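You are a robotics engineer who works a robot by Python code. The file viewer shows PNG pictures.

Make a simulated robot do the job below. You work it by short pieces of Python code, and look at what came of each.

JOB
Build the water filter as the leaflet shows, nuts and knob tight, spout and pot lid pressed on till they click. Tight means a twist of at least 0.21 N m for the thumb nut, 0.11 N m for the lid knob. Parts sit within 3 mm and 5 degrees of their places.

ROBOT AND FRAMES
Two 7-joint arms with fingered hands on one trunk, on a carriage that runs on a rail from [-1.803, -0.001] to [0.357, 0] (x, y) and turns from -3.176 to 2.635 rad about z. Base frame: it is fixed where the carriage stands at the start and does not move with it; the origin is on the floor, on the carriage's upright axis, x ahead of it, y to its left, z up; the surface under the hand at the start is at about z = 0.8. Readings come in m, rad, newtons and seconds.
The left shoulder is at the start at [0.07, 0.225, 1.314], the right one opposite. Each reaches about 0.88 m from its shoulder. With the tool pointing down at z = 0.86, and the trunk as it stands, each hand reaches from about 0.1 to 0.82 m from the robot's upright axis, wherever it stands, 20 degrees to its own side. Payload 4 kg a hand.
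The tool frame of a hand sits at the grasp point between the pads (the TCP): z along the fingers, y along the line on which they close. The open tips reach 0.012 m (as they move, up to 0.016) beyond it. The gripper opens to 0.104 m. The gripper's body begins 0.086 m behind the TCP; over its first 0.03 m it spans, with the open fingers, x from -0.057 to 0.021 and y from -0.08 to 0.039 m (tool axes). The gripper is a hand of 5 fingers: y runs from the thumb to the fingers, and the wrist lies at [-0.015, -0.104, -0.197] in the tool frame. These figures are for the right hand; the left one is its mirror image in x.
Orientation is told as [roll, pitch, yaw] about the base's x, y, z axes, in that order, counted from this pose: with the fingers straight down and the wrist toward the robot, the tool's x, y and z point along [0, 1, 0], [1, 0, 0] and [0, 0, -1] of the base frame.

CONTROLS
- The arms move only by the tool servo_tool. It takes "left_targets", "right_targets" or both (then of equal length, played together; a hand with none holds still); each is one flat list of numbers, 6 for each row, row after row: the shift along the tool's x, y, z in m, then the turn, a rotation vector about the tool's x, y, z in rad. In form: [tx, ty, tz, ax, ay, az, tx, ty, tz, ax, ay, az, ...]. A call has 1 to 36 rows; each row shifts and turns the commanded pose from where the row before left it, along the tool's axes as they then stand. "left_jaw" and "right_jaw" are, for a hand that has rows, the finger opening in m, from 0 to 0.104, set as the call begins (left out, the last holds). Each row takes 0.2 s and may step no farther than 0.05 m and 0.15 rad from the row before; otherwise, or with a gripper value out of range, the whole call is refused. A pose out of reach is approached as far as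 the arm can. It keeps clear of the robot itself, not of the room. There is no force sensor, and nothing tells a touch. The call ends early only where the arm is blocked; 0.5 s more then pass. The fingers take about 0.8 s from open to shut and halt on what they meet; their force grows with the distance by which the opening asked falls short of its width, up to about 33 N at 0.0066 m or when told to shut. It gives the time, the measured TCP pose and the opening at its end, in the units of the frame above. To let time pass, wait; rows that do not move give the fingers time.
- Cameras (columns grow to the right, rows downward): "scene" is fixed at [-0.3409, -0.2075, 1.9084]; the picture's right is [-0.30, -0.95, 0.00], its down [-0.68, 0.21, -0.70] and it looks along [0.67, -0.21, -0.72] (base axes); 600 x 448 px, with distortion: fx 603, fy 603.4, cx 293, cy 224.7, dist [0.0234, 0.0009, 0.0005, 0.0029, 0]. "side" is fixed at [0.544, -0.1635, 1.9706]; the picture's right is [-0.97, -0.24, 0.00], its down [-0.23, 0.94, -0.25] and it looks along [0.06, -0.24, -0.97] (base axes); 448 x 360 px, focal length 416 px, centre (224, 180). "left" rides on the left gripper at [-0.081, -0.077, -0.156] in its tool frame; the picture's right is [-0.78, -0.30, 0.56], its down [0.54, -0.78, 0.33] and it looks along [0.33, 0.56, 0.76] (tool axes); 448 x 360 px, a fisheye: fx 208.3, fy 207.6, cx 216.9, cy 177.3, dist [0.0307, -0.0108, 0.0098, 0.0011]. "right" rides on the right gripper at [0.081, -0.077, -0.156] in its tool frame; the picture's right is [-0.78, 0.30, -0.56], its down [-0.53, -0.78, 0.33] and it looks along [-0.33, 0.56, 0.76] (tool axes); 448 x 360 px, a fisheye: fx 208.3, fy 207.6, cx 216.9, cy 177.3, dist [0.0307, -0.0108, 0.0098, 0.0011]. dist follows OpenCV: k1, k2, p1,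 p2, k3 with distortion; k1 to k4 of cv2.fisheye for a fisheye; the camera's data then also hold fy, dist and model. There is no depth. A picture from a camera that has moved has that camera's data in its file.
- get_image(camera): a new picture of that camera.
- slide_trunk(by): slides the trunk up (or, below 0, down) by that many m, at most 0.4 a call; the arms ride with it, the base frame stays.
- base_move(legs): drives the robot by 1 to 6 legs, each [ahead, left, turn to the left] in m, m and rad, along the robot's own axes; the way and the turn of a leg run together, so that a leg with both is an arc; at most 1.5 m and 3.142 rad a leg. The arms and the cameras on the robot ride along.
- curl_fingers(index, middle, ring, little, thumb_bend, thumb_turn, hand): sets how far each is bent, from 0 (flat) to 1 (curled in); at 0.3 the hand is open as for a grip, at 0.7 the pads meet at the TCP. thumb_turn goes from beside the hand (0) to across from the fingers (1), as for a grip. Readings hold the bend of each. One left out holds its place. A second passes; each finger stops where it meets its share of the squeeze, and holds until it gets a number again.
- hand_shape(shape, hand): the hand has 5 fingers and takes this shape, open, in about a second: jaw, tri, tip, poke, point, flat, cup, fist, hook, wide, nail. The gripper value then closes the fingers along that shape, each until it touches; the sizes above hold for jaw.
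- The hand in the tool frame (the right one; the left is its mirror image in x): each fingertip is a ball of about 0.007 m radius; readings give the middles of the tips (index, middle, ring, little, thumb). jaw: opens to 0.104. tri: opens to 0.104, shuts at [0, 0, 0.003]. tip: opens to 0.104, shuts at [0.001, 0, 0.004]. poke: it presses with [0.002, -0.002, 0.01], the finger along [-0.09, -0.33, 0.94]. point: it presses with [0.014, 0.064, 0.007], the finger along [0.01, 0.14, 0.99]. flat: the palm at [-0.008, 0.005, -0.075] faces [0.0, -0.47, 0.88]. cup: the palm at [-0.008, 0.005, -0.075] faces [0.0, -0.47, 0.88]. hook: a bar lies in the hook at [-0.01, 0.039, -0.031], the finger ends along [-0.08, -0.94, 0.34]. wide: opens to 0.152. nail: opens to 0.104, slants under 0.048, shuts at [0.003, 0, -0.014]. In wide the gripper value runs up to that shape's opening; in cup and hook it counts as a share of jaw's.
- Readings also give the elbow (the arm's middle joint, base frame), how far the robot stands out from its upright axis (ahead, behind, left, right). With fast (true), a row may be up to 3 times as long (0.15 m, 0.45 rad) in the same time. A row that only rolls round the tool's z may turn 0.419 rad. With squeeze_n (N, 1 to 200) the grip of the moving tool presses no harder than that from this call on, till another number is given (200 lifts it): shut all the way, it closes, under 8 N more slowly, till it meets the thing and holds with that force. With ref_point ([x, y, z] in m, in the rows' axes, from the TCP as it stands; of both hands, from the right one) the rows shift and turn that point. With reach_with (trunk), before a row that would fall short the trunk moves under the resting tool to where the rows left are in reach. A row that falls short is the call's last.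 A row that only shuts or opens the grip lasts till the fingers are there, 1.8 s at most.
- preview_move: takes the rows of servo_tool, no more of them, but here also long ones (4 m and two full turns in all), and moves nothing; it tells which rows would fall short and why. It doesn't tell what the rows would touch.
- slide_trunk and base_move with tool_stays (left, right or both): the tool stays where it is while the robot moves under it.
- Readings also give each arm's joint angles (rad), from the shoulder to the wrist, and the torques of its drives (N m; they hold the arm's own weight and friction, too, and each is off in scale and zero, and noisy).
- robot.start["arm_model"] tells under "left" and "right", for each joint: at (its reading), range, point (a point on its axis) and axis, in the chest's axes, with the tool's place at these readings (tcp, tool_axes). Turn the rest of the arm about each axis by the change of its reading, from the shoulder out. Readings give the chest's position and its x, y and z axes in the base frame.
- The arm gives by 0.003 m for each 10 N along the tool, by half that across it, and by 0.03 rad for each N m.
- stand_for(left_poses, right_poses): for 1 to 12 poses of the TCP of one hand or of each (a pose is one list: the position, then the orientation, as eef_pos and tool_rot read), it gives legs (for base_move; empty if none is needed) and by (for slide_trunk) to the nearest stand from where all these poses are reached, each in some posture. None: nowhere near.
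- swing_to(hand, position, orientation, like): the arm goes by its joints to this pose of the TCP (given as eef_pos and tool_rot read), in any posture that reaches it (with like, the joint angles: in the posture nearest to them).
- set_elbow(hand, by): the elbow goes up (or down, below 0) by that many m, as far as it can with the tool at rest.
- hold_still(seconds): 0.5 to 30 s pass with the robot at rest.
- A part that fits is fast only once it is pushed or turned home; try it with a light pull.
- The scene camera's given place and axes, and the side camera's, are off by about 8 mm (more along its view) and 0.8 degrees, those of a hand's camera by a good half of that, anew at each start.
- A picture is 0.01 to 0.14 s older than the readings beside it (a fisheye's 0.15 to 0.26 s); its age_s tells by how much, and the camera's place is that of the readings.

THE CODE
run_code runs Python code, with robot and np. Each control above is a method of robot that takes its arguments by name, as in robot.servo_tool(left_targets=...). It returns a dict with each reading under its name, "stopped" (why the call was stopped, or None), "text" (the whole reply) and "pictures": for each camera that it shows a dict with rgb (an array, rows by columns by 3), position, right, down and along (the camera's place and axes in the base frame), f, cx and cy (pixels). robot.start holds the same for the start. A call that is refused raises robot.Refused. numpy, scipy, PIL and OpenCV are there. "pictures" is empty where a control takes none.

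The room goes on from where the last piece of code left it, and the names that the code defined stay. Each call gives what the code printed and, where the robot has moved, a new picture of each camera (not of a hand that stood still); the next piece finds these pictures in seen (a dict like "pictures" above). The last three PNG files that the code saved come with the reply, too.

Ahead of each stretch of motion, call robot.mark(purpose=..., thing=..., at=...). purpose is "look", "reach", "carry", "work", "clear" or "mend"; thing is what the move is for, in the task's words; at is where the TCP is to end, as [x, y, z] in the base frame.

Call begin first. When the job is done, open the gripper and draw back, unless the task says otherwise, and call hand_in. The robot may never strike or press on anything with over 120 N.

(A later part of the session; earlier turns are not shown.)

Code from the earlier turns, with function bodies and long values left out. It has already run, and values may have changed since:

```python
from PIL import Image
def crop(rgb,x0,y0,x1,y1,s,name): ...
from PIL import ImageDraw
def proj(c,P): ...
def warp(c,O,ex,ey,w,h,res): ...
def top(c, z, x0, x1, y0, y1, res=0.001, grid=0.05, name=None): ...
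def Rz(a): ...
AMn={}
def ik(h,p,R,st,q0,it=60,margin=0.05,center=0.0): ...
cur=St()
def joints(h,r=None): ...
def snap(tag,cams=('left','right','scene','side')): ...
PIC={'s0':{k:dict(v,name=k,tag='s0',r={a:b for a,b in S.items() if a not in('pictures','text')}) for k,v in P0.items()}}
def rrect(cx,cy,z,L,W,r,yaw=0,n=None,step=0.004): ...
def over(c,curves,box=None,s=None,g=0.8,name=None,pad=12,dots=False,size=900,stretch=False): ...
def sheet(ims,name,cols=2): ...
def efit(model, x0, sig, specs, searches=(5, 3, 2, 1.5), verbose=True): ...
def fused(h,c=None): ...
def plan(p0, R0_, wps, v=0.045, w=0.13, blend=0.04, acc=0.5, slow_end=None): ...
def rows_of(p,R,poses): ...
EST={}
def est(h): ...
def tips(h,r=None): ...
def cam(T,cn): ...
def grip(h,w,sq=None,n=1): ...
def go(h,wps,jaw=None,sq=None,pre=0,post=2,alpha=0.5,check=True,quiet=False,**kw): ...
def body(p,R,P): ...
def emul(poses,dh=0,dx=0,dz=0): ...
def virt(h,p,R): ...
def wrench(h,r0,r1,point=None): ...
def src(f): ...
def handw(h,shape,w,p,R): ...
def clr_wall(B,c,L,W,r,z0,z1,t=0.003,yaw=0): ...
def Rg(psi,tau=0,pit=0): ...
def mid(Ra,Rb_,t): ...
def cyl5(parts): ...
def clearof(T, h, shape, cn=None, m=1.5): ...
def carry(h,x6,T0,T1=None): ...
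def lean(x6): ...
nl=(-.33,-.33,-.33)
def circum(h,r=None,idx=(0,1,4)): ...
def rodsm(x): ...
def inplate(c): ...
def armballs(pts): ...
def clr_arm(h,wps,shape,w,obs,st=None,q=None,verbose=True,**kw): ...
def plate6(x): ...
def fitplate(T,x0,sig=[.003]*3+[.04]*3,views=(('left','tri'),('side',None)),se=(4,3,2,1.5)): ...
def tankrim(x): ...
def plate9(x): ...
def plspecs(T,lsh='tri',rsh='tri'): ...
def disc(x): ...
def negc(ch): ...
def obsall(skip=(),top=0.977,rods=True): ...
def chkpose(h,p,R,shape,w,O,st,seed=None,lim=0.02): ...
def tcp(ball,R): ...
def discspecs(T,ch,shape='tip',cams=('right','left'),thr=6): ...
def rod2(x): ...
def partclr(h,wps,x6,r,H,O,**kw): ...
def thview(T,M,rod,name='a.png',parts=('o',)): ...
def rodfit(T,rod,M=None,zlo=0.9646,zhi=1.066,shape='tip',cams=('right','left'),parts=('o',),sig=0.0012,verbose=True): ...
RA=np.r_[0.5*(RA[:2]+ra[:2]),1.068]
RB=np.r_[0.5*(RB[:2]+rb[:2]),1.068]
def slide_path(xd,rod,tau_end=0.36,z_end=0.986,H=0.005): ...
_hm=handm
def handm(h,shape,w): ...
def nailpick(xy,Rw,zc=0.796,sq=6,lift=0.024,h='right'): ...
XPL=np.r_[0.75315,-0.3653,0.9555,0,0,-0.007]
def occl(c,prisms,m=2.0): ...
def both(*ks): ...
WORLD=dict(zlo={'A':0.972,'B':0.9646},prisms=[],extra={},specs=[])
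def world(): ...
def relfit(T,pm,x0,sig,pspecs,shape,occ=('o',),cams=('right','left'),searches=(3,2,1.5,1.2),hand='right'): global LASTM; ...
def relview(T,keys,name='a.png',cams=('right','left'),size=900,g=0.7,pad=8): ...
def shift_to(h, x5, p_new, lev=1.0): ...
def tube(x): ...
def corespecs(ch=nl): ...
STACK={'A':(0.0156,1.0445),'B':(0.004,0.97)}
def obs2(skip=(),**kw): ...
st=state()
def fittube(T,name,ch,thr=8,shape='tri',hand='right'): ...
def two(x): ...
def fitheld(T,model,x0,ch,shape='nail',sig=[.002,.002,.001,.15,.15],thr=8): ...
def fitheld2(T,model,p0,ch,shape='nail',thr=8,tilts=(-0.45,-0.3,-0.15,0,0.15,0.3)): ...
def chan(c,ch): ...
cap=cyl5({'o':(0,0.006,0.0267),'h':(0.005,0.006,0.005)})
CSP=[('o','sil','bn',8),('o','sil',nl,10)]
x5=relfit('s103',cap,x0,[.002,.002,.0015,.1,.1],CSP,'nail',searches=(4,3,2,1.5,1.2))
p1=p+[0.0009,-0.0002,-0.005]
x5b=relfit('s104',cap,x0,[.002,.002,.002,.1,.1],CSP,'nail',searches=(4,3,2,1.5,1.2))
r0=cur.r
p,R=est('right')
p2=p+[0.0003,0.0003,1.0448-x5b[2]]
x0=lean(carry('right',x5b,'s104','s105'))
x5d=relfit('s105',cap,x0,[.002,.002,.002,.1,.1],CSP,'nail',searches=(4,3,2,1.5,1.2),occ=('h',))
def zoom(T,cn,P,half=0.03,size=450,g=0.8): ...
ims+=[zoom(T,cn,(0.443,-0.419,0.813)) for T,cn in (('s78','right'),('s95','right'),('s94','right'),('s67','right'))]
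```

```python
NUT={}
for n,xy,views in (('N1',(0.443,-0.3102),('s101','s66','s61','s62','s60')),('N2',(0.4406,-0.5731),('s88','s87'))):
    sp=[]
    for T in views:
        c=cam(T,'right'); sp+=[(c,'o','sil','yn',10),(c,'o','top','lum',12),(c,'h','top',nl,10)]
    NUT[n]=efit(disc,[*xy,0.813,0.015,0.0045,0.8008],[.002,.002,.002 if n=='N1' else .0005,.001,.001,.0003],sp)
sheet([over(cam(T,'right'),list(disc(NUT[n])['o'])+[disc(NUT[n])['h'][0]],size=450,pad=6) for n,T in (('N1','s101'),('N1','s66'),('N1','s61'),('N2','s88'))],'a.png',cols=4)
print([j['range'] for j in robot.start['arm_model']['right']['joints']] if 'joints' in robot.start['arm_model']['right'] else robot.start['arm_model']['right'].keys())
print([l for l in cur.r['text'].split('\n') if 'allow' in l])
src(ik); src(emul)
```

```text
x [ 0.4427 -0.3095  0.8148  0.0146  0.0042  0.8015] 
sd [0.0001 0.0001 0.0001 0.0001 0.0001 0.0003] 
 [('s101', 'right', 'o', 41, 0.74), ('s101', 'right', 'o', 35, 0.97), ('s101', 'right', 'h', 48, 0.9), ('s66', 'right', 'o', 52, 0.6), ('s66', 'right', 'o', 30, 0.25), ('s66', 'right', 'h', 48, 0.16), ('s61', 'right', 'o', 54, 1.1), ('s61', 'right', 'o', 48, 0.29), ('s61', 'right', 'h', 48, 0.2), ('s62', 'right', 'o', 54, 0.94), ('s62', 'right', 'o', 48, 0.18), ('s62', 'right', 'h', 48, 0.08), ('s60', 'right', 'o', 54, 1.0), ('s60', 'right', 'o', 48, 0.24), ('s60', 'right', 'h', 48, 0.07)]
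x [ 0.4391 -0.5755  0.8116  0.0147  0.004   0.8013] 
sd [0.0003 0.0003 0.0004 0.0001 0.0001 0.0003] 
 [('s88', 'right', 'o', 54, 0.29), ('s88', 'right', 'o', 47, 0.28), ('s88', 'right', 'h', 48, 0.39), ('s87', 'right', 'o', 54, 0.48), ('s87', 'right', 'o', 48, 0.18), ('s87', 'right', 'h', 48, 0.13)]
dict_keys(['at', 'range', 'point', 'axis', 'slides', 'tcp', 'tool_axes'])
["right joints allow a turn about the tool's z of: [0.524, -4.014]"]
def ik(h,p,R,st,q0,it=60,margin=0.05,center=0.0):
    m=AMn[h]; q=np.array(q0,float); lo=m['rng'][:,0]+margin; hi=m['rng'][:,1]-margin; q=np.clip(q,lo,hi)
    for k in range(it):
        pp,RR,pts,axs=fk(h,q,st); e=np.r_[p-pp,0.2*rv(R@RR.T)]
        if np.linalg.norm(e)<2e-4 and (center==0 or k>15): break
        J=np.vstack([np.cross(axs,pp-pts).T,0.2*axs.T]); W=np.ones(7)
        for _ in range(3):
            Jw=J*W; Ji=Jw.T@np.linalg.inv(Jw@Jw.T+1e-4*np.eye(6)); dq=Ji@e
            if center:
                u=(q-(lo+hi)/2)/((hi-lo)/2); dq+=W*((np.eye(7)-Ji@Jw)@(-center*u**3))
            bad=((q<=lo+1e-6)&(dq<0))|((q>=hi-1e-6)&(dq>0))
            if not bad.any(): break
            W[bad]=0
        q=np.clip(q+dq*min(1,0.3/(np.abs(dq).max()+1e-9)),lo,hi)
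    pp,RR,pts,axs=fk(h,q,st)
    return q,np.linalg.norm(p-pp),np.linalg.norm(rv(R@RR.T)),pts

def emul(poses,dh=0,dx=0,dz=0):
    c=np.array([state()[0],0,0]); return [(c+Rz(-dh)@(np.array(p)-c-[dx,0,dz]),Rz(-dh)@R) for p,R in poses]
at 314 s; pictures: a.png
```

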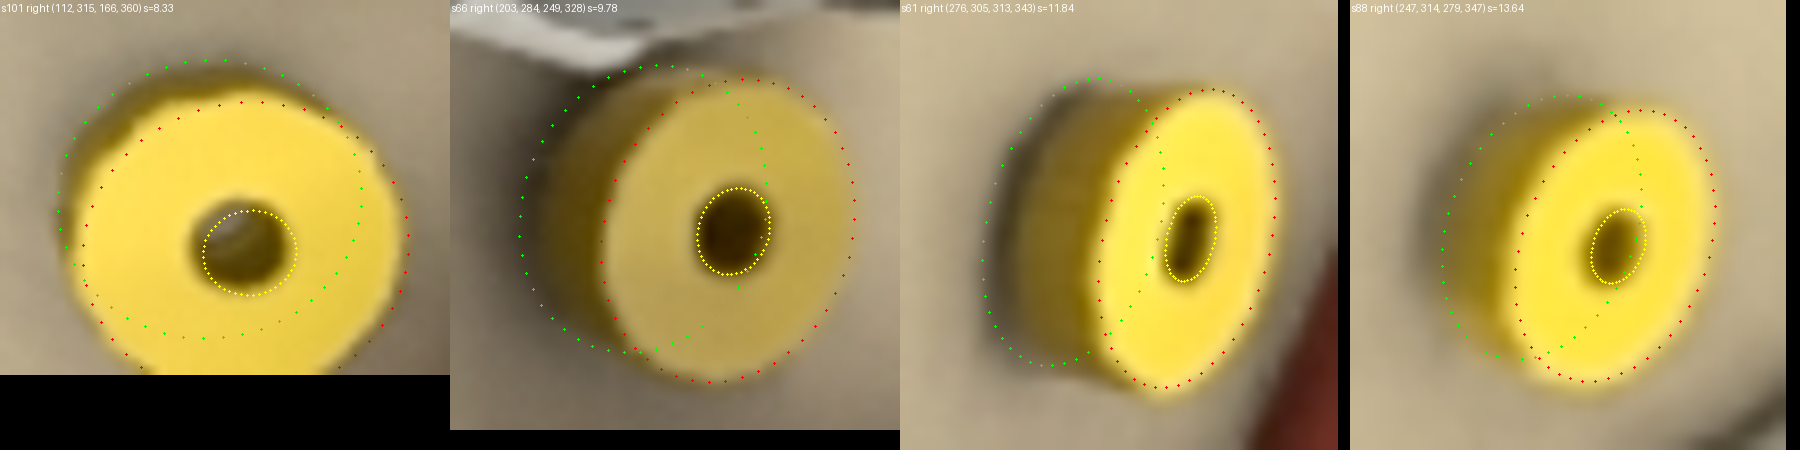

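```python
print(AMn['right']['rng'])
O=obs2(('stA','stB','rodA','rodB'))
for n,P in (('A',RA),('B',RB)):
    q=joints('right')
    print(n)
    for psi in np.arange(-1.4,2.7,0.3):
        q,e,er,pts=ik('right',np.r_[P[:2],1.068],Rg(psi),st,q,center=0.05,it=80)
        B=np.vstack([handw('right','tri',0.04,np.r_[P[:2],1.068],Rg(psi)),armballs(pts)])
        print('  %.1f err %.3f'%(psi,e+.2*er),np.round(q,2),np.round(pts[3],2),{k:round(float(f(B).min()),3) for k,f in O.items() if f(B).min()<0.04})
p,R=est('right')
for n,P in (('A',RA),('B',RB)):
    for psi in (1.2,1.6,2.0):
        ps=plan(p,R,[(np.r_[P[:2],1.068],Rg(0.3)),(np.r_[P[:2],1.068],Rg(psi)),(np.r_[P[:2],1.068],Rg(0.3)),(np.r_[P[:2],1.068],Rg(-1.1))],v=0.1,w=0.3,blend=0,acc=1)
        print(n,psi,robot.preview_move(right_targets=rows_of(p,R,ps))['text'][:300])
```

```text
[[-1.1519  2.9671]
 [-0.4014  2.5656]
 [-2.5656  2.5656]
 [ 0.0349  2.5133]
 [-2.8623  2.8623]
 [-2.0071  2.0071]
 [-3.002   3.002 ]]
A
  -1.4 err 0.000 [ 1.18  0.03 -1.32  1.45  0.51 -1.95  1.8 ] [ 0.49 -0.42  1.22] {}
  -1.1 err 0.000 [ 1.21  0.14 -1.37  1.57  0.56 -1.77  1.61] [ 0.47 -0.45  1.23] {}
  -0.8 err 0.000 [ 1.23  0.23 -1.4   1.65  0.61 -1.57  1.39] [ 0.44 -0.47  1.24] {}
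  -0.5 err 0.000 [ 1.24  0.32 -1.4   1.69  0.69 -1.36  1.12] [ 0.42 -0.49  1.24] {}
  -0.2 err 0.000 [ 1.24  0.38 -1.39  1.68  0.83 -1.17  0.78] [ 0.4  -0.5   1.24] {}
  0.1 err 0.000 [ 1.24  0.41 -1.37  1.62  1.05 -1.04  0.38] [ 0.39 -0.5   1.25] {}
  0.4 err 0.000 [ 1.23  0.4  -1.33  1.52  1.31 -1.01 -0.09] [ 0.4  -0.5   1.24] {}
  0.7 err 0.000 [ 1.22  0.35 -1.27  1.38  1.53 -1.11 -0.55] [ 0.41 -0.49  1.24] {}
  1.0 err 0.000 [ 1.22  0.26 -1.21  1.21  1.67 -1.28 -0.94] [ 0.43 -0.48  1.24] {}
  1.3 err 0.000 [ 1.24  0.16 -1.19  1.02  1.74 -1.47 -1.28] [ 0.46 -0.46  1.24] {}
  1.6 err 0.000 [ 1.29  0.04 -1.19  0.79  1.76 -1.66 -1.61] [ 0.5  -0.43  1.26] {}
  1.9 err 0.000 [ 1.34 -0.11 -1.21  0.53  1.72 -1.84 -1.97] [ 0.53 -0.4   1.28] {}
  2.2 err 0.003 [ 1.43 -0.31 -1.45  0.16  1.8  -1.96 -2.41] [ 0.57 -0.34  1.3 ] {}
  2.5 err 0.013 [ 1.5  -0.35 -2.1   0.2   2.32 -1.96 -2.68] [ 0.57 -0.33  1.31] {}
B
  -1.4 err 0.000 [ 1.34  0.26 -1.56  1.82  0.79 -1.94  2.1 ] [ 0.44 -0.48  1.27] {}
  -1.1 err 0.000 [ 1.37  0.35 -1.61  1.92  0.75 -1.76  1.88] [ 0.42 -0.5   1.28] {}
  -0.8 err 0.000 [ 1.37  0.44 -1.61  1.99  0.71 -1.56  1.62] [ 0.39 -0.52  1.28] {}
  -0.5 err 0.000 [ 1.35  0.54 -1.58  2.01  0.72 -1.35  1.31] [ 0.36 -0.53  1.28] {}
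  -0.2 err 0.000 [ 1.33  0.61 -1.54  2.    0.83 -1.14  0.96] [ 0.34 -0.53  1.28] {}
  0.1 err 0.000 [ 1.31  0.65 -1.51  1.94  1.03 -0.98  0.54] [ 0.32 -0.54  1.28] {}
  0.4 err 0.000 [ 1.3   0.65 -1.47  1.85  1.32 -0.92  0.05] [ 0.32 -0.54  1.27] {}
  0.7 err 0.000 [ 1.26  0.61 -1.39  1.73  1.57 -1.01 -0.43] [ 0.33 -0.53  1.26] {}
  1.0 err 0.000 [ 1.22  0.54 -1.31  1.59  1.73 -1.18 -0.82] [ 0.35 -0.52  1.25] {}
  1.3 err 0.000 [ 1.21  0.45 -1.27  1.45  1.82 -1.38 -1.14] [ 0.38 -0.51  1.24] {}
  1.6 err 0.000 [ 1.24  0.35 -1.27  1.31  1.86 -1.57 -1.43] [ 0.41 -0.5   1.24] {}
  1.9 err 0.000 [ 1.27  0.26 -1.31  1.19  1.88 -1.74 -1.7 ] [ 0.44 -0.48  1.25] {}
  2.2 err 0.000 [ 1.32  0.18 -1.37  1.09  1.87 -1.88 -1.96] [ 0.46 -0.47  1.26] {}
  2.5 err 0.000 [ 1.38  0.11 -1.49  1.04  1.87 -1.96 -2.24] [ 0.48 -0.45  1.28] {}
A 1.2 every row is in reach
right fingertips at the last pose, as now bent (base frame): [[0.81, -0.392, 1.08], [0.786, -0.366, 1.127], [0.771, -0.373, 1.133], [0.76, -0.377, 1.139], [0.781, -0.337, 1.08]]
A 1.6 every row is in reach
right fingertips at the last pose, as now bent (base frame): [[0.81, -0.392, 1.079], [0.786, -0.367, 1.126], [0.771, -0.373, 1.132], [0.76, -0.377, 1.138], [0.781, -0.337, 1.08]]
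A 2.0 every row is in reach
right fingertips at the last pose, as now bent (base frame): [[0.81, -0.392, 1.079], [0.786, -0.367, 1.126], [0.771, -0.373, 1.132], [0.76, -0.378, 1.138], [0.781, -0.337, 1.08]]
B 1.2 every row is in reach
right fingertips at the last pose, as now bent (base frame): [[0.724, -0.392, 1.08], [0.7, -0.366, 1.127], [0.685, -0.372, 1.133], [0.674, -0.377, 1.139], [0.695, -0.336, 1.08]]
B 1.6 every row is in reach
right fingertips at the last pose, as now bent (base frame): [[0.724, -0.392, 1.08], [0.7, -0.366, 1.127], [0.685, -0.372, 1.133], [0.674, -0.377, 1.139], [0.695, -0.336, 1.081]]
B 2.0 every row is in reach
right fingertips at the last pose, as now bent (base frame): [[0.724, -0.392, 1.08], [0.7, -0.366, 1.127], [0.685, -0.372, 1.133], [0.674, -0.377, 1.139], [0.695, -0.336, 1.081]]
at 314 s; pictures: scene, side
```

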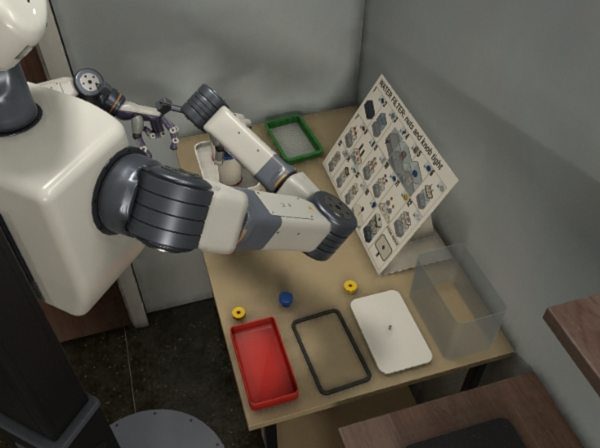

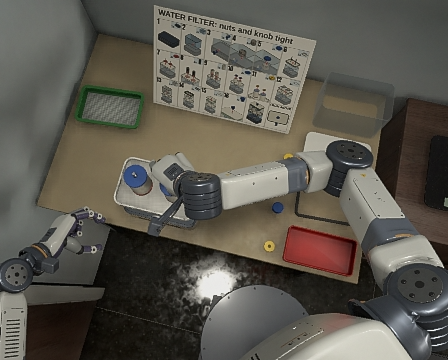

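```python
def plate_xy(u,v): return np.array(XPL[:2])+Rz(XPL[2] if len(XPL)==3 else -0.007)[:2,:2]@np.array([u,v])
print(XPL); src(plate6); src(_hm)
```

```text
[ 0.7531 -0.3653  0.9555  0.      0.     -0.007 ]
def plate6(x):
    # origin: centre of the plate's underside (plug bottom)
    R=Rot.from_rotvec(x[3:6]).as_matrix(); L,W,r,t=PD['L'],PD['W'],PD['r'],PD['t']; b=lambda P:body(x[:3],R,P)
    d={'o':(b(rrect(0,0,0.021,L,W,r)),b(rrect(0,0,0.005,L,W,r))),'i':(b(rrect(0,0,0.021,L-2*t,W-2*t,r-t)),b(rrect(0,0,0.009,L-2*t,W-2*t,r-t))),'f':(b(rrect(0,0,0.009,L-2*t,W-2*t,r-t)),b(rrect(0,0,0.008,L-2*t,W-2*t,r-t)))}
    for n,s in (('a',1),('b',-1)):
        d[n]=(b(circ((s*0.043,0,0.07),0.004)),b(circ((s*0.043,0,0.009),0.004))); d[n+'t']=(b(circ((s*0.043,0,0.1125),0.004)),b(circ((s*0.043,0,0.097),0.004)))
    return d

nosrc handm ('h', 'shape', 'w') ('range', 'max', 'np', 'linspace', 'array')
at 314 s; pictures: none, as the robot has not moved
```

```python
def bb(A,B):
    D=np.linalg.norm(A[:,None,:3]-B[None,:,:3],axis=2)-A[:,None,3]-B[None,:,3]; i,j=np.unravel_index(D.argmin(),D.shape); return round(float(D.min()),3),int(i),int(j)
O=obs2()
for u,tau in ((0.070,-0.7),(0.070,-0.55),(0.066,-0.85)):
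    RH=Rg(-np.pi/2-0.007,tau); ball=np.r_[plate_xy(u,0.0602),0.9735]; pH=ball-RH@np.array([-0.001,0,0.004])
    print(u,tau,pH,chkpose('left',pH,RH,'tip',0.03,O,st,lim=0.015))
    Bh=handw('left','tip',0.004,pH,RH); c_=O['asm'](Bh); print('   asm idx',[(i,round(float(v),3)) for i,v in enumerate(c_) if v<0.012])
    ql,_,_,pl=ik('left',pH,RH,st,joints('left'),center=0.05); BL=np.vstack([handw('left','tip',0.004,pH,RH),armballs(pl)])
    q=joints('right'); out=[]
    for psi in np.arange(-1.1,1.7,0.45):
        q,e,er,pts=ik('right',np.r_[RA[:2],1.062],Rg(psi),st,q,center=0.05); out.append((round(psi,2),bb(np.vstack([handw('right','tri',0.045,np.r_[RA[:2],1.062],Rg(psi)),armballs(pts)]),BL)))
    print('   ',out)
    c=virt('left',pH,RH); print('    cam',c['position'],proj(c,np.array([[*RA[:2],1.068],[*RB[:2],1.068],[*RA[:2],0.97]])))
```

```text
0.07 -0.7 [ 0.8269 -0.3056  0.9759] ('ik 0.000', array([ 0.78,  0.55, -0.86,  1.21,  1.76, -1.18, -0.36]), array([0.83, 0.09, 1.14]), {'asm': (0.006, 21), 'floor': (0.002, 8), 'stA': (0.011, 6)})
   asm idx [(7, 0.007), (8, 0.001), (12, 0.011), (13, 0.011), (21, 0.006), (22, 0.006), (23, 0.011), (60, -0.0), (61, 0.005)]
    [(np.float64(-1.1), (0.037, 75, 76)), (np.float64(-0.65), (0.045, 8, 0)), (np.float64(-0.2), (0.035, 8, 0)), (np.float64(0.25), (0.031, 8, 0)), (np.float64(0.7), (0.031, 17, 0)), (np.float64(1.15), (0.034, 17, 0)), (np.float64(1.6), (0.044, 17, 1))]
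    cam [ 0.8675 -0.2286  1.1455] [[243.2306  84.9382]
 [322.1395  85.2531]
 [229.079  164.004 ]]
0.07 -0.55 [ 0.8265 -0.3056  0.9764] ('ik 0.000', array([ 0.79,  0.59, -0.9 ,  1.34,  1.63, -1.1 , -0.29]), array([0.84, 0.1 , 1.15]), {'asm': (0.008, 21), 'floor': (0.002, 8), 'stA': (0.008, 3)})
   asm idx [(7, 0.008), (8, 0.001), (21, 0.008), (22, 0.008), (60, -0.0), (61, 0.005)]
    [(np.float64(-1.1), (0.024, 75, 76)), (np.float64(-0.65), (0.038, 8, 0)), (np.float64(-0.2), (0.027, 8, 0)), (np.float64(0.25), (0.022, 7, 54)), (np.float64(0.7), (0.022, 16, 54)), (np.float64(1.15), (0.024, 17, 0)), (np.float64(1.6), (0.033, 17, 0))]
    cam [ 0.8413 -0.2284  1.1501] [[226.612   82.5529]
 [316.1435  70.1824]
 [229.7051 161.5839]]
0.066 -0.85 [ 0.8232 -0.3056  0.9754] ('ik 0.000', array([ 0.78,  0.5 , -0.82,  1.08,  1.86, -1.26, -0.4 ]), array([0.82, 0.07, 1.14]), {'asm': (0.001, 21), 'floor': (0.002, 8), 'stA': (0.009, 6)})
   asm idx [(7, 0.007), (8, 0.001), (12, 0.006), (13, 0.006), (14, 0.01), (20, 0.011), (21, 0.001), (22, 0.001), (23, 0.006), (24, 0.012), (60, -0.0), (61, 0.004), (62, 0.011)]
    [(np.float64(-1.1), (0.057, 75, 76)), (np.float64(-0.65), (0.05, 8, 1)), (np.float64(-0.2), (0.041, 8, 1)), (np.float64(0.25), (0.038, 8, 0)), (np.float64(0.7), (0.038, 17, 0)), (np.float64(1.15), (0.041, 17, 1)), (np.float64(1.6), (0.049, 17, 1))]
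    cam [ 0.8888 -0.2287  1.1371] [[253.2738  89.1975]
 [322.2305  99.4813]
 [224.7424 166.6983]]
at 314 s; pictures: none, as the robot has not moved
```

```python
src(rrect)
def slab(x): # cx,cy,yaw,L,W,r,ztop,zbot
    R=Rz(x[2]); o=np.array([x[0],x[1],0]); return {'o':(body(o,R,rrect(0,0,x[6],x[3],x[4],x[5])),body(o,R,rrect(0,0,x[7],x[3],x[4],x[5])))}
def views(P,lim=0.6,cams=('left','right'),margin=5):
    out=[]
    for T in PIC:
        for cn in cams:
            if cn in PIC[T] and T!='tool':
                c=cam(T,cn); d=np.atleast_2d(P)-c['position']; L=np.linalg.norm(d,axis=1)
                if (d@c['along']/L).min()<0.35 or L.mean()>lim: continue
                q=proj(c,np.atleast_2d(P)); ok=(q[:,0]>margin)&(q[:,0]<448-margin)&(q[:,1]>margin)&(q[:,1]<360-margin)&(np.hypot(q[:,0]-223.5,q[:,1]-179.5)<232)
                r=PIC[T][cn]['r']
                try: ok&=clearof(T,cn,r[cn+'_shape'],m=4)(np.atleast_2d(P),q)
                except Exception as e: pass
                out.append((round(float(ok.mean()),2),round(float(L.mean()),2),round(float(np.degrees(np.arcsin(-(d/L[:,None])[:,2].mean())))),T,cn))
    return sorted(out,key=lambda a:(-round(a[0]*5),a[1]))
for n,xy,z in (('lid',(0.3056,-0.613),0.813),('gasket',(0.30,-0.47),0.806),('utank',(0.305,-0.76),0.86),('sieve',(0.996,-0.614),0.82)):
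    P=rrect(xy[0],xy[1],z,0.19,0.115,0.02) if n!='sieve' else rrect(xy[0],xy[1],z,0.19,0.118,0.02)
    print(n,views(P,0.75)[:14])
sheet([top(cam('s94','side'),0.805,0.15,0.55,-0.87,-0.25,res=0.0007),top(cam('s94','scene'),0.805,0.15,0.55,-0.87,-0.25,res=0.0007),top(cam('s77','right'),0.805,0.15,0.55,-0.87,-0.25,res=0.0007)],'a.png',cols=3)
```

```text
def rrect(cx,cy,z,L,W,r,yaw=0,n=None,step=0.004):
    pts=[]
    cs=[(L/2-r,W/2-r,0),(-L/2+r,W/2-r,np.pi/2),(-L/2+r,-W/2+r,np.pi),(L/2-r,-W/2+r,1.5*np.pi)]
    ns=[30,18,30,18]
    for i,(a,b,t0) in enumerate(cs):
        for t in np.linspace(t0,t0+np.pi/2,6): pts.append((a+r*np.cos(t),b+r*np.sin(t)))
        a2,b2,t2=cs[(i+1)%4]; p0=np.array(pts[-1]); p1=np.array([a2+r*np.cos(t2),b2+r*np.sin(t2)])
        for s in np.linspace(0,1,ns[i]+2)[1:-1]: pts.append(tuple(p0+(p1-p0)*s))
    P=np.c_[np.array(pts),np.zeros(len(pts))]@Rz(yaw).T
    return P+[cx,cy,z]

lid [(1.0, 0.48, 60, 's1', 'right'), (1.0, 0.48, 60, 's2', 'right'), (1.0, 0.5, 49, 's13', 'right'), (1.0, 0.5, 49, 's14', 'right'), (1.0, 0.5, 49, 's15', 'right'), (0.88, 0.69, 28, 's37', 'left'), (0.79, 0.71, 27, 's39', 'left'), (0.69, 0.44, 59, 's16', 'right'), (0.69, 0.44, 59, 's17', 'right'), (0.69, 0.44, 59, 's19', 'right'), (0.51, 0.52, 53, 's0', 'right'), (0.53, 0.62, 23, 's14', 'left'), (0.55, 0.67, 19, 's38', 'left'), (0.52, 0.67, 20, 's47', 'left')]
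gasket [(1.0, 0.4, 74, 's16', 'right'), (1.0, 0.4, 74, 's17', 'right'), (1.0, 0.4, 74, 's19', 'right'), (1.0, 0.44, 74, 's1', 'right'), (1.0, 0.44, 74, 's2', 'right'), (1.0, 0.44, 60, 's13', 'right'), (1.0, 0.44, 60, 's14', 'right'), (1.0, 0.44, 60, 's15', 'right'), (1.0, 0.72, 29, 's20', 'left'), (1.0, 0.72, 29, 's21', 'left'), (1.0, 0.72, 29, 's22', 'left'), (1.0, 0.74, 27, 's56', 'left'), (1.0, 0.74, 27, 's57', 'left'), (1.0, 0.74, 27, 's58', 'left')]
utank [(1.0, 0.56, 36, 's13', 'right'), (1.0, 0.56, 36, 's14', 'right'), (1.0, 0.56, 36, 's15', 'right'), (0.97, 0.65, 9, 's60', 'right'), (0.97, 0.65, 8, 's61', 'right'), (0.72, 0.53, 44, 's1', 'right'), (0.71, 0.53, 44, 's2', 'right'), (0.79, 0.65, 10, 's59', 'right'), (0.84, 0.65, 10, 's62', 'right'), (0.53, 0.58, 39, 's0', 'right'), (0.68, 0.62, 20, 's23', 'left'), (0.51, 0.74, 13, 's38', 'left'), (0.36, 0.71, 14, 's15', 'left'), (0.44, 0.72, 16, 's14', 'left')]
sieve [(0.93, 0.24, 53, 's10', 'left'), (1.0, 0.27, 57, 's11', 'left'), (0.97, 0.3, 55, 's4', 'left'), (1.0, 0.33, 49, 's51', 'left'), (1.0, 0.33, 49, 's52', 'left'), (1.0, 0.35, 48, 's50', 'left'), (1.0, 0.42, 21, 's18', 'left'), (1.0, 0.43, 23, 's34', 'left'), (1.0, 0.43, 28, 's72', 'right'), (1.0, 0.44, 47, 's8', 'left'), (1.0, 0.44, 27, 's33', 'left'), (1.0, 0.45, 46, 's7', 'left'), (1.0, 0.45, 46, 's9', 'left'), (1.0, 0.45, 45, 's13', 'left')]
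at 314 s; pictures: a.png
```

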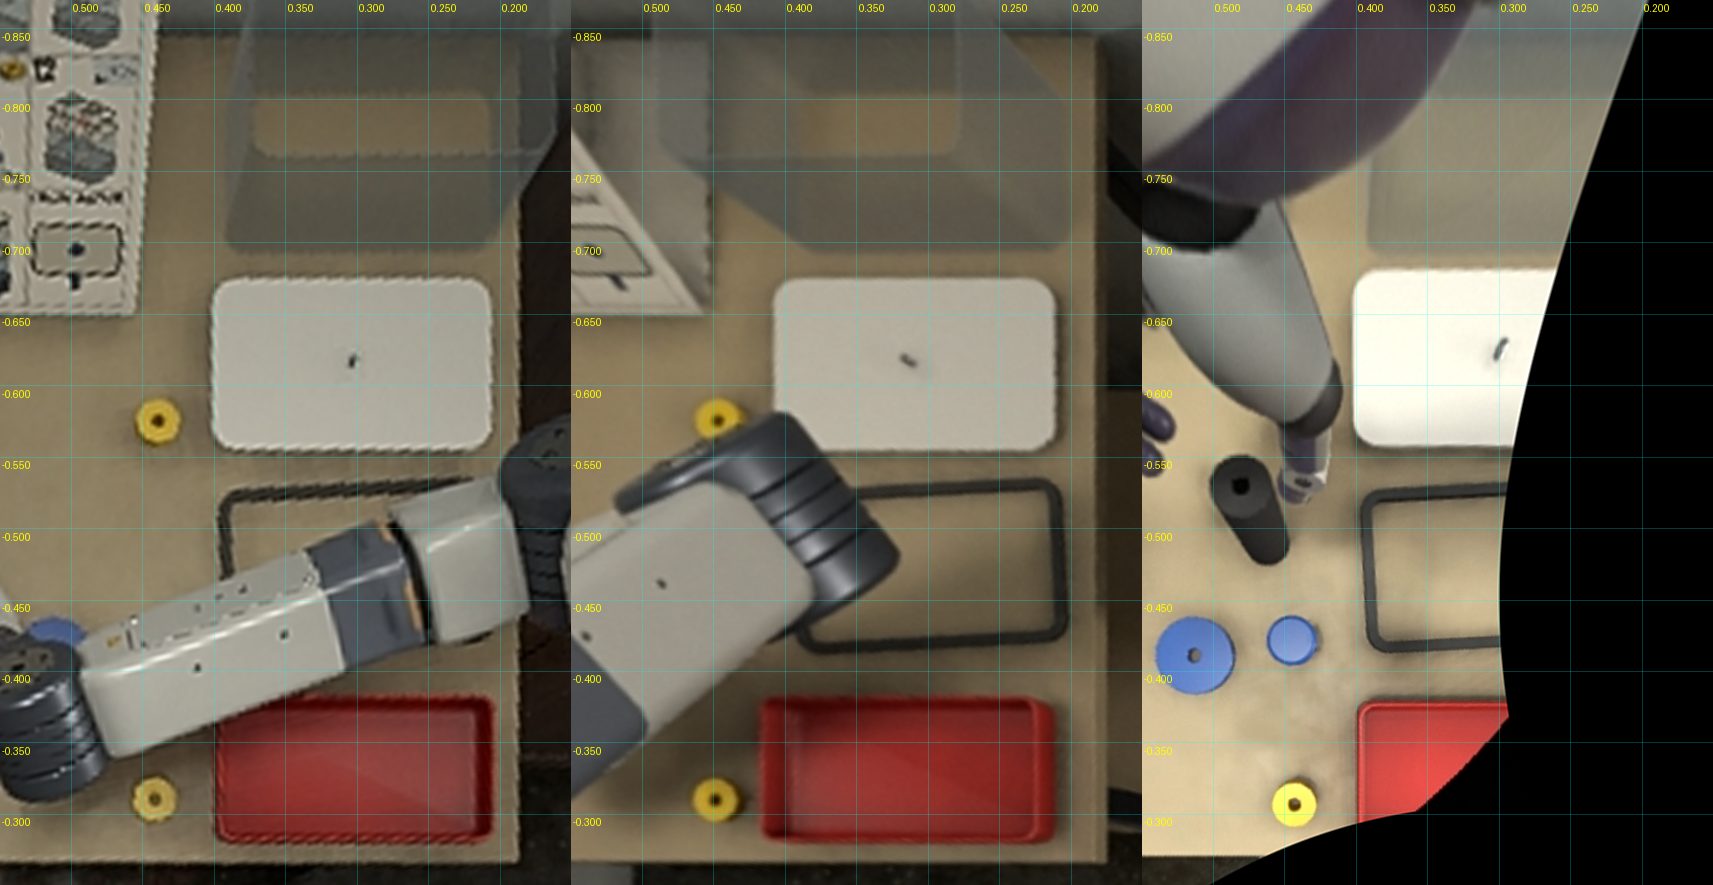

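```python
FLAT={'lid':((0.3045,-0.612),0.196,0.12,0.813),'gasket':((0.30,-0.473),0.195,0.125,0.807)}
_obs2=obs2
def obs2(skip=(),**kw):
    O=_obs2(skip,**kw)
    for n,(c_,L,W,z) in FLAT.items():
        if n not in skip: O[n]=lambda B,c_=c_,L=L,W=W,z=z:clr_wall(B,c_,L,W,0.015,0.8,z,W)
    if 'utank' not in skip: O['utank']=lambda B:clr_wall(B,(0.303,-0.752),0.19,0.116,0.017,0.8,0.95,0.115)
    return O
p,R=est('right'); O=obs2(('table',))
Rn=Rg(-0.8); n2=np.array([0.4398,-0.5742])
wps=[(np.r_[p[:2],1.10],R),(np.r_[0.60,-0.45,1.08],mid(R,Rn,0.7)),(np.r_[n2+[0.01,0.01],0.92],Rn),(np.r_[n2,0.838],Rn)]
q=clr_arm('right',wps,'nail',0.062,O,blend=0.04)
print(chkpose('right',np.r_[n2,0.838],Rn,'tri',0.104,O,st,lim=0.04)); print(chkpose('right',np.r_[n2,0.814],Rn,'tri',0.046,O,st,lim=0.04))
robot.mark(purpose='clear',thing='second blue cap',at=[0.710,-0.364,1.09])
grip('right',0.062,n=1)
robot.mark(purpose='reach',thing='first thumb nut',at=[float(n2[0]),float(n2[1]),0.814])
go('right',wps,blend=0.04,post=0,alpha=0.3,v=0.048,slow_end=0.3)
cur.r=robot.hand_shape(shape='tri',hand='right')
snap('s106')
c=cam('s106','right'); kh=clearof('s106','right','tri',m=2)
def nutfit(T,x0,shape='tri'):
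    c=cam(T,'right'); kh=clearof(T,'right',shape,m=2)
    x=efit(disc,[*x0,0.8135,0.015,0.0043,0.8015],[.002,.002,.0003,.0005,.0005,.0002],[(c,'o','top','lum',10,kh),(c,'o','sil','yn',10,kh),(c,'h','top',nl,10,kh)])
    M=disc(x); return x,over(c,list(M['o'])+[M['h'][0]],pad=30)
x,im=nutfit('s106',n2); im.save('a.png'); print(fused('right')[0])
```

```text
right ikerr 0.000 qend [ 0.23  1.13 -0.92  1.8   0.27 -0.68  1.13] q6 max 1.66 q4 max 2.25 elb [ 0.08 -0.47  1.19] {'rodA': (0.036, 5, array([ 0.711, -0.365,  1.051])), 'rodB': (0.012, 12, array([ 0.711, -0.365,  1.051])), 'N2': (0.03, 8, array([ 0.44 , -0.574,  0.838])), 'stA': (0.021, 7, array([ 0.711, -0.365,  1.051])), 'stB': (0.005, 60, array([ 0.711, -0.365,  1.051])), 'lid': (0.027, 60, array([ 0.44 , -0.574,  0.838])), 'gasket': (0.035, 61, array([ 0.44 , -0.574,  0.838]))}
('ik 0.000', array([ 0.28,  1.15, -0.99,  1.8 ,  0.25, -0.67,  1.18]), array([ 0.08, -0.47,  1.2 ]), {'leaf': (0.034, 17), 'lid': (0.024, 60), 'gasket': (0.021, 60)})
('ik 0.000', array([ 0.27,  1.1 , -1.01,  1.73,  0.21, -0.64,  1.19]), array([ 0.09, -0.47,  1.19]), {'N2': (0.009, 60), 'lid': (0.012, 60), 'gasket': (0.026, 61)})
right grip w 0.062 tips [[-0.0006, 0.037, -0.003], [-0.0094, -0.0037, -0.0488], [-0.0253, -0.0059, -0.0585], [-0.0372, -0.0065, -0.065], [-0.0004, -0.0393, -0.0036]] bend [0.5, 0.94, 0.97, 0.98, 0.38, 1.0] pos [0.7097, -0.3637, 1.0411] None
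right 13 rows; at [ 0.4381 -0.5756  0.838 ] err mm [-1.7 -1.4 -0. ] rot [-1.  4.  6.] w 0.062 q [0.199, 1.136, -0.89, 1.801, 0.279, -0.675, 1.107] elb [0.0808, -0.4629, 1.1932] tq [6.3, 9.43, 7.09, 3.81, -0.49, 0.33, 0.24]
x [ 0.4409 -0.5724  0.8134  0.0149  0.0041  0.8015] 
sd [0.0001 0.0002 0.0003 0.0001 0.0001 0.0002] 
 [('s106', 'right', 'o', 48, 0.12), ('s106', 'right', 'o', 54, 0.94), ('s106', 'right', 'h', 48, 0.12)]
[ 0.4384 -0.5755  0.8383]
at 319 s; pictures: scene, right, side, a.png
```

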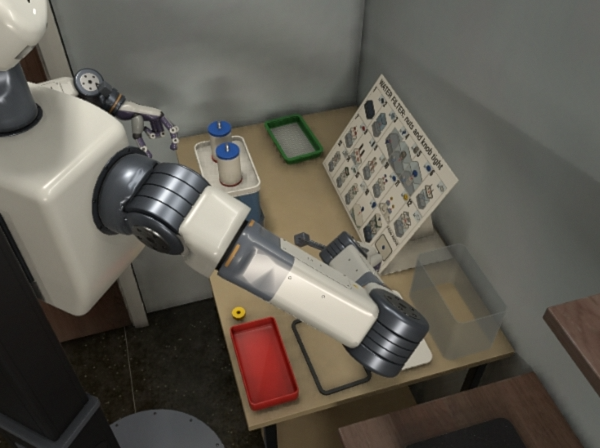

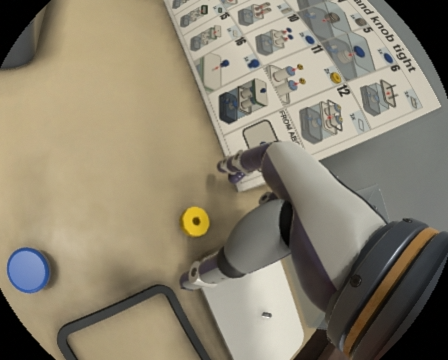

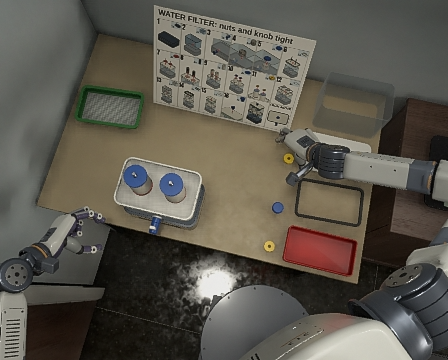

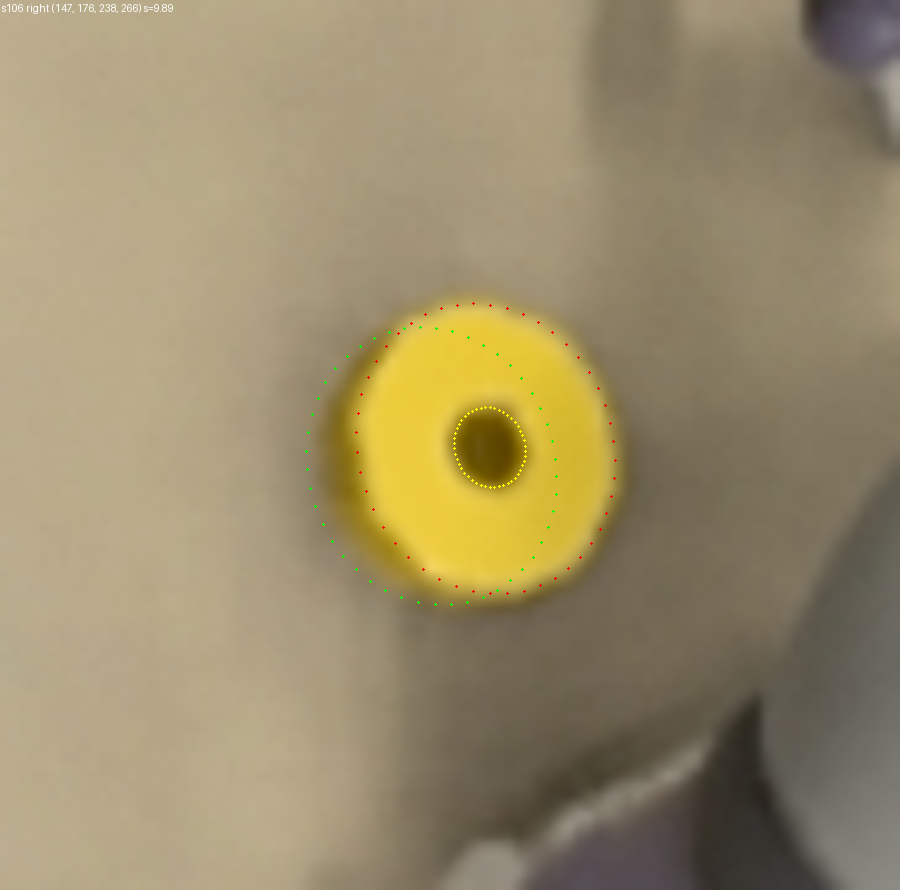

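```python
for n,xy,vs in (('N1',(0.443,-0.3102),('s101','s102','s66','s61','s62','s60','s77','s78')),('N2',(0.4406,-0.5731),('s88','s87','s106'))):
    sp=[]
    for T in vs:
        c=cam(T,'right'); sp+=[(c,'o','top','lum',12),(c,'h','top',nl,10)]
    x=efit(disc,[*xy,0.8135,0.015,0.0043,0.805],[.002,.002,.002,.001,.001,.000001],sp,verbose=False); print(n,x)
    sp=[(cam(T,'right'),'o','sil',(1,1,-2),14) for T in vs]
    x=efit(disc,x,[.0001,.0001,.0001,.0005,.00001,.003],sp,verbose=False); print(n,x); NUT[n]=x
sheet([over(cam(T,'right'),list(disc(NUT[n])['o'])+[disc(NUT[n])['h'][0]],size=450,pad=6) for n,T in (('N1','s101'),('N1','s66'),('N1','s61'),('N1','s77'),('N1','s78'),('N2','s88'),('N2','s87'),('N2','s106'))],'a.png',cols=4)
c=cam('s106','right'); crop((255*(c['rgb']/255.)**0.8).astype(np.uint8),260,40,360,110,12,'b.png')
```

```text
N1 [ 0.4428 -0.3097  0.8147  0.0147  0.0041  0.805 ]
N1 [ 0.4427 -0.3096  0.8148  0.0142  0.0041  0.8061]
N2 [ 0.4409 -0.5719  0.8143  0.0147  0.004   0.805 ]
N2 [ 0.4409 -0.5719  0.8143  0.0146  0.004   0.8137]
at 319 s; pictures: a.png, b.png
```

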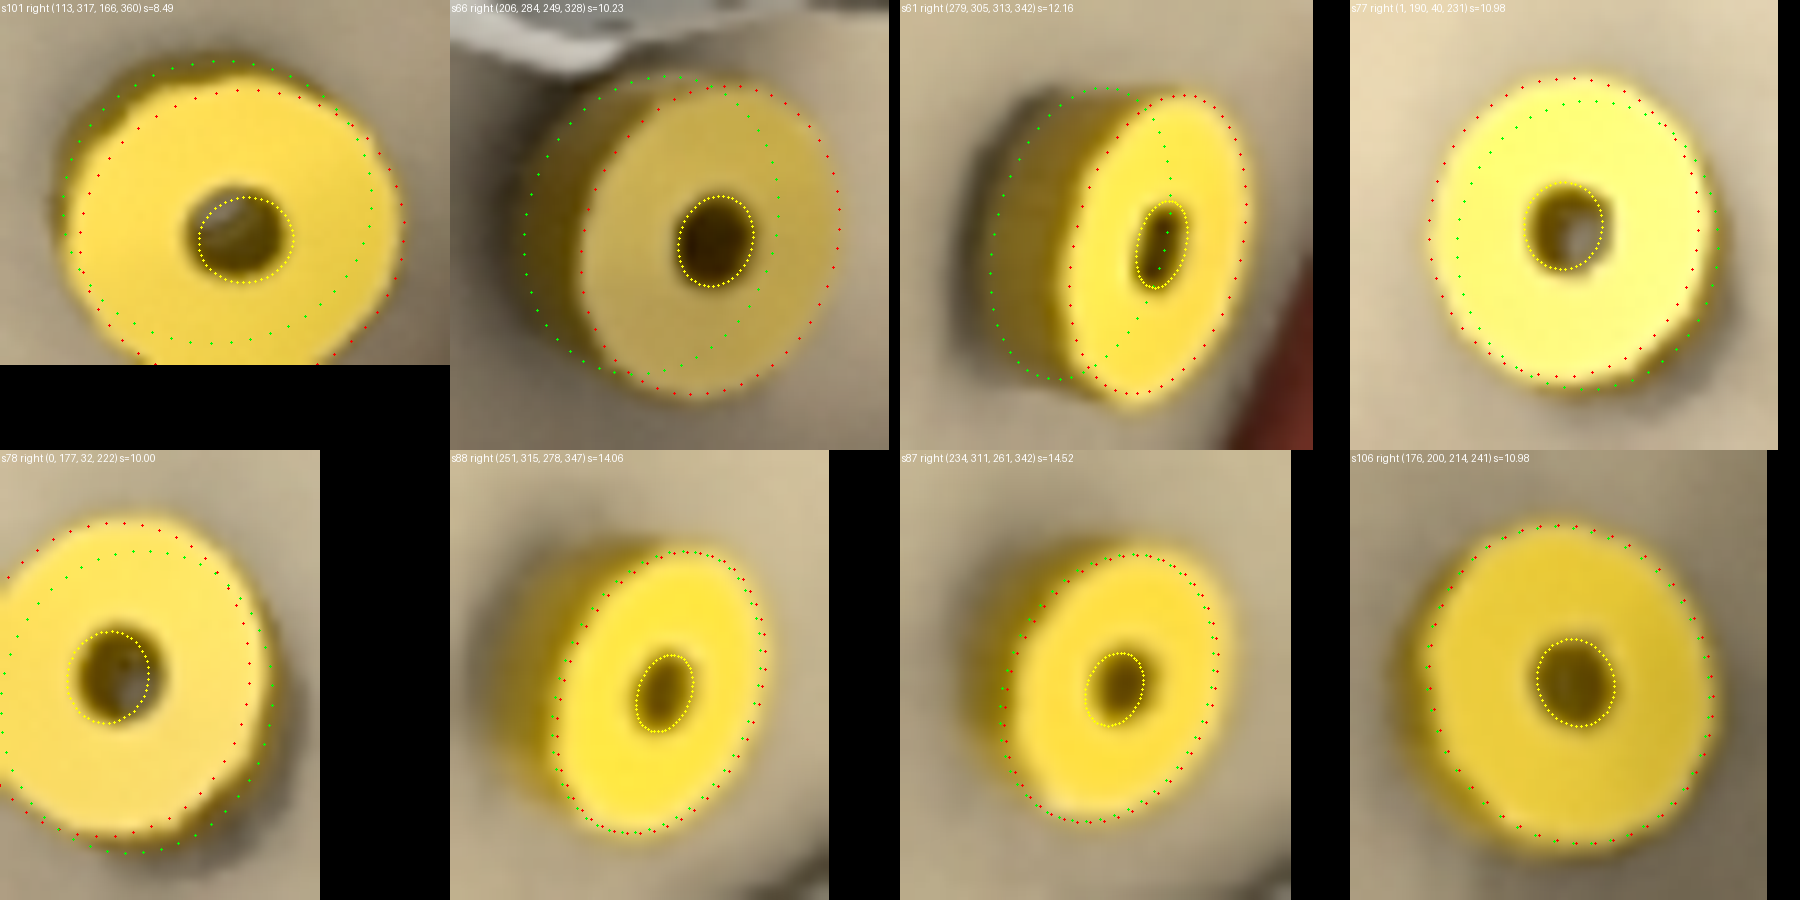

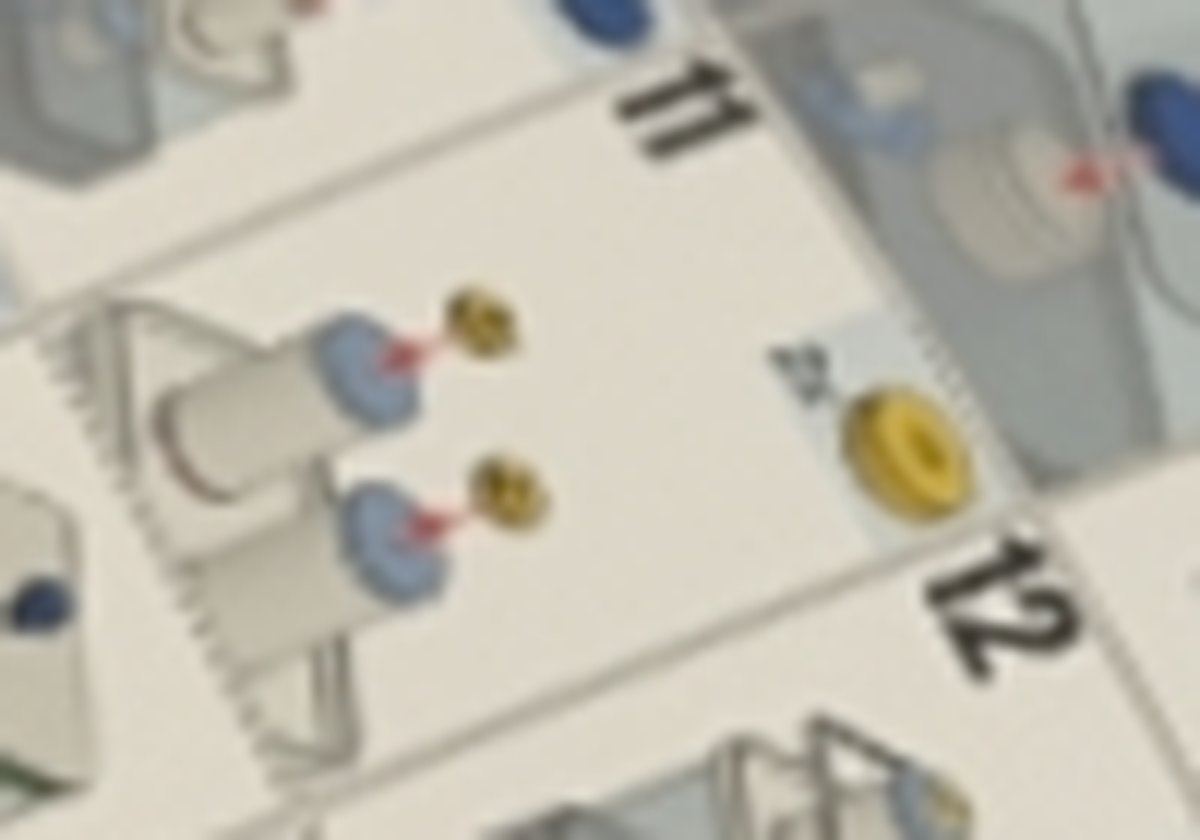

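```python
n2=NUT['N2'][:2].copy(); pn=np.r_[n2-(Rn@np.array([0,-0.001,0]))[:2],0.8138]
EST['right']=fused('right')
go('right',[(pn+[0,0,0.012],Rn),(pn,Rn)],jaw=0.046,v=0.007,blend=0,post=1,alpha=0.5)
print(np.round(tips('right'),4))
grip('right',0.0,sq=15,n=1)
print('circum',circum('right'))
robot.mark(purpose='carry',thing='first thumb nut',at=[0.796,-0.366,1.068])
p,R=est('right')
go('right',[(p+[0,0,0.025],R)],v=0.012,acc=1,post=2,alpha=0.5)
snap('s107',('right',))
nut=cyl5({'o':(0.004,0.013,0.0148),'h':(0.012,0.013,0.0042),'u':(0,0.004,0.008)})
pm,Rm=fused('right'); cc=pm+Rm@circum('right'); c=cam('s107','right'); kh=clearof('s107','right','tri',m=1)
xh=efit(nut,np.r_[cc[:2],cc[2]-0.0085,0,0],[.001,.001,.001,.08,.08],[(c,'o','top','lum',10,kh),(c,'h','top',nl,10)])
M=nut(xh); over(c,list(M['o'])+[M['h'][0]],pad=25,name='a.png'); print(cc,cur.r['right_fingertips'])
```

```text
right 6 rows; at [ 0.4432 -0.5715  0.8145] err mm [1.6 1.1 0.7] rot [-3.  3. -5.] w 0.0459 q [0.182, 1.072, -0.888, 1.74, 0.225, -0.663, 1.117] elb [0.0911, -0.4544, 1.1724] tq [6.77, 9.23, 6.81, 4.09, -0.36, 0.35, 0.18]
[[ 0.4715 -0.5862  0.8114]
 [ 0.4576 -0.599   0.812 ]
 [ 0.4207 -0.583   0.8707]
 [ 0.4126 -0.5894  0.8779]
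 [ 0.4234 -0.5495  0.8129]]
right grip w 0.0218 tips [[0.0089, 0.0162, 0.0047], [-0.0092, 0.0188, 0.0031], [-0.0247, -0.007, -0.0568], [-0.0354, -0.0074, -0.0635], [-0.0003, -0.019, 0.0035]] bend [0.62, 0.61, 0.96, 0.97, 0.62, 1.0] pos [0.4437, -0.5707, 0.8159] None
circum [-0.0026  0.0004  0.0035]
right 5 rows; at [ 0.4421 -0.5725  0.8388] err mm [-0.3 -0.4 -0.4] rot [ 5. -3. -1.] w 0.0205 q [0.194, 1.124, -0.878, 1.806, 0.283, -0.691, 1.107] elb [0.0797, -0.4594, 1.1871] tq [7.07, 9.47, 6.84, 3.67, -0.35, 0.4, 0.16]
x [ 0.4398 -0.5737  0.8264  0.0458  0.0638] 
sd [0.0006 0.0007 0.0008 0.0277 0.042 ] 
 [('s107', 'right', 'o', 12, 0.16), ('s107', 'right', 'h', 48, 0.18)]
[ 0.4399 -0.5747  0.8359] [[0.0079, 0.0152, 0.0038], [-0.0094, 0.0177, 0.0031], [-0.0243, -0.0062, -0.0648], [-0.0367, -0.006, -0.0699], [0.0, -0.0184, 0.0025]]
at 324 s; pictures: scene, right, side, a.png
```

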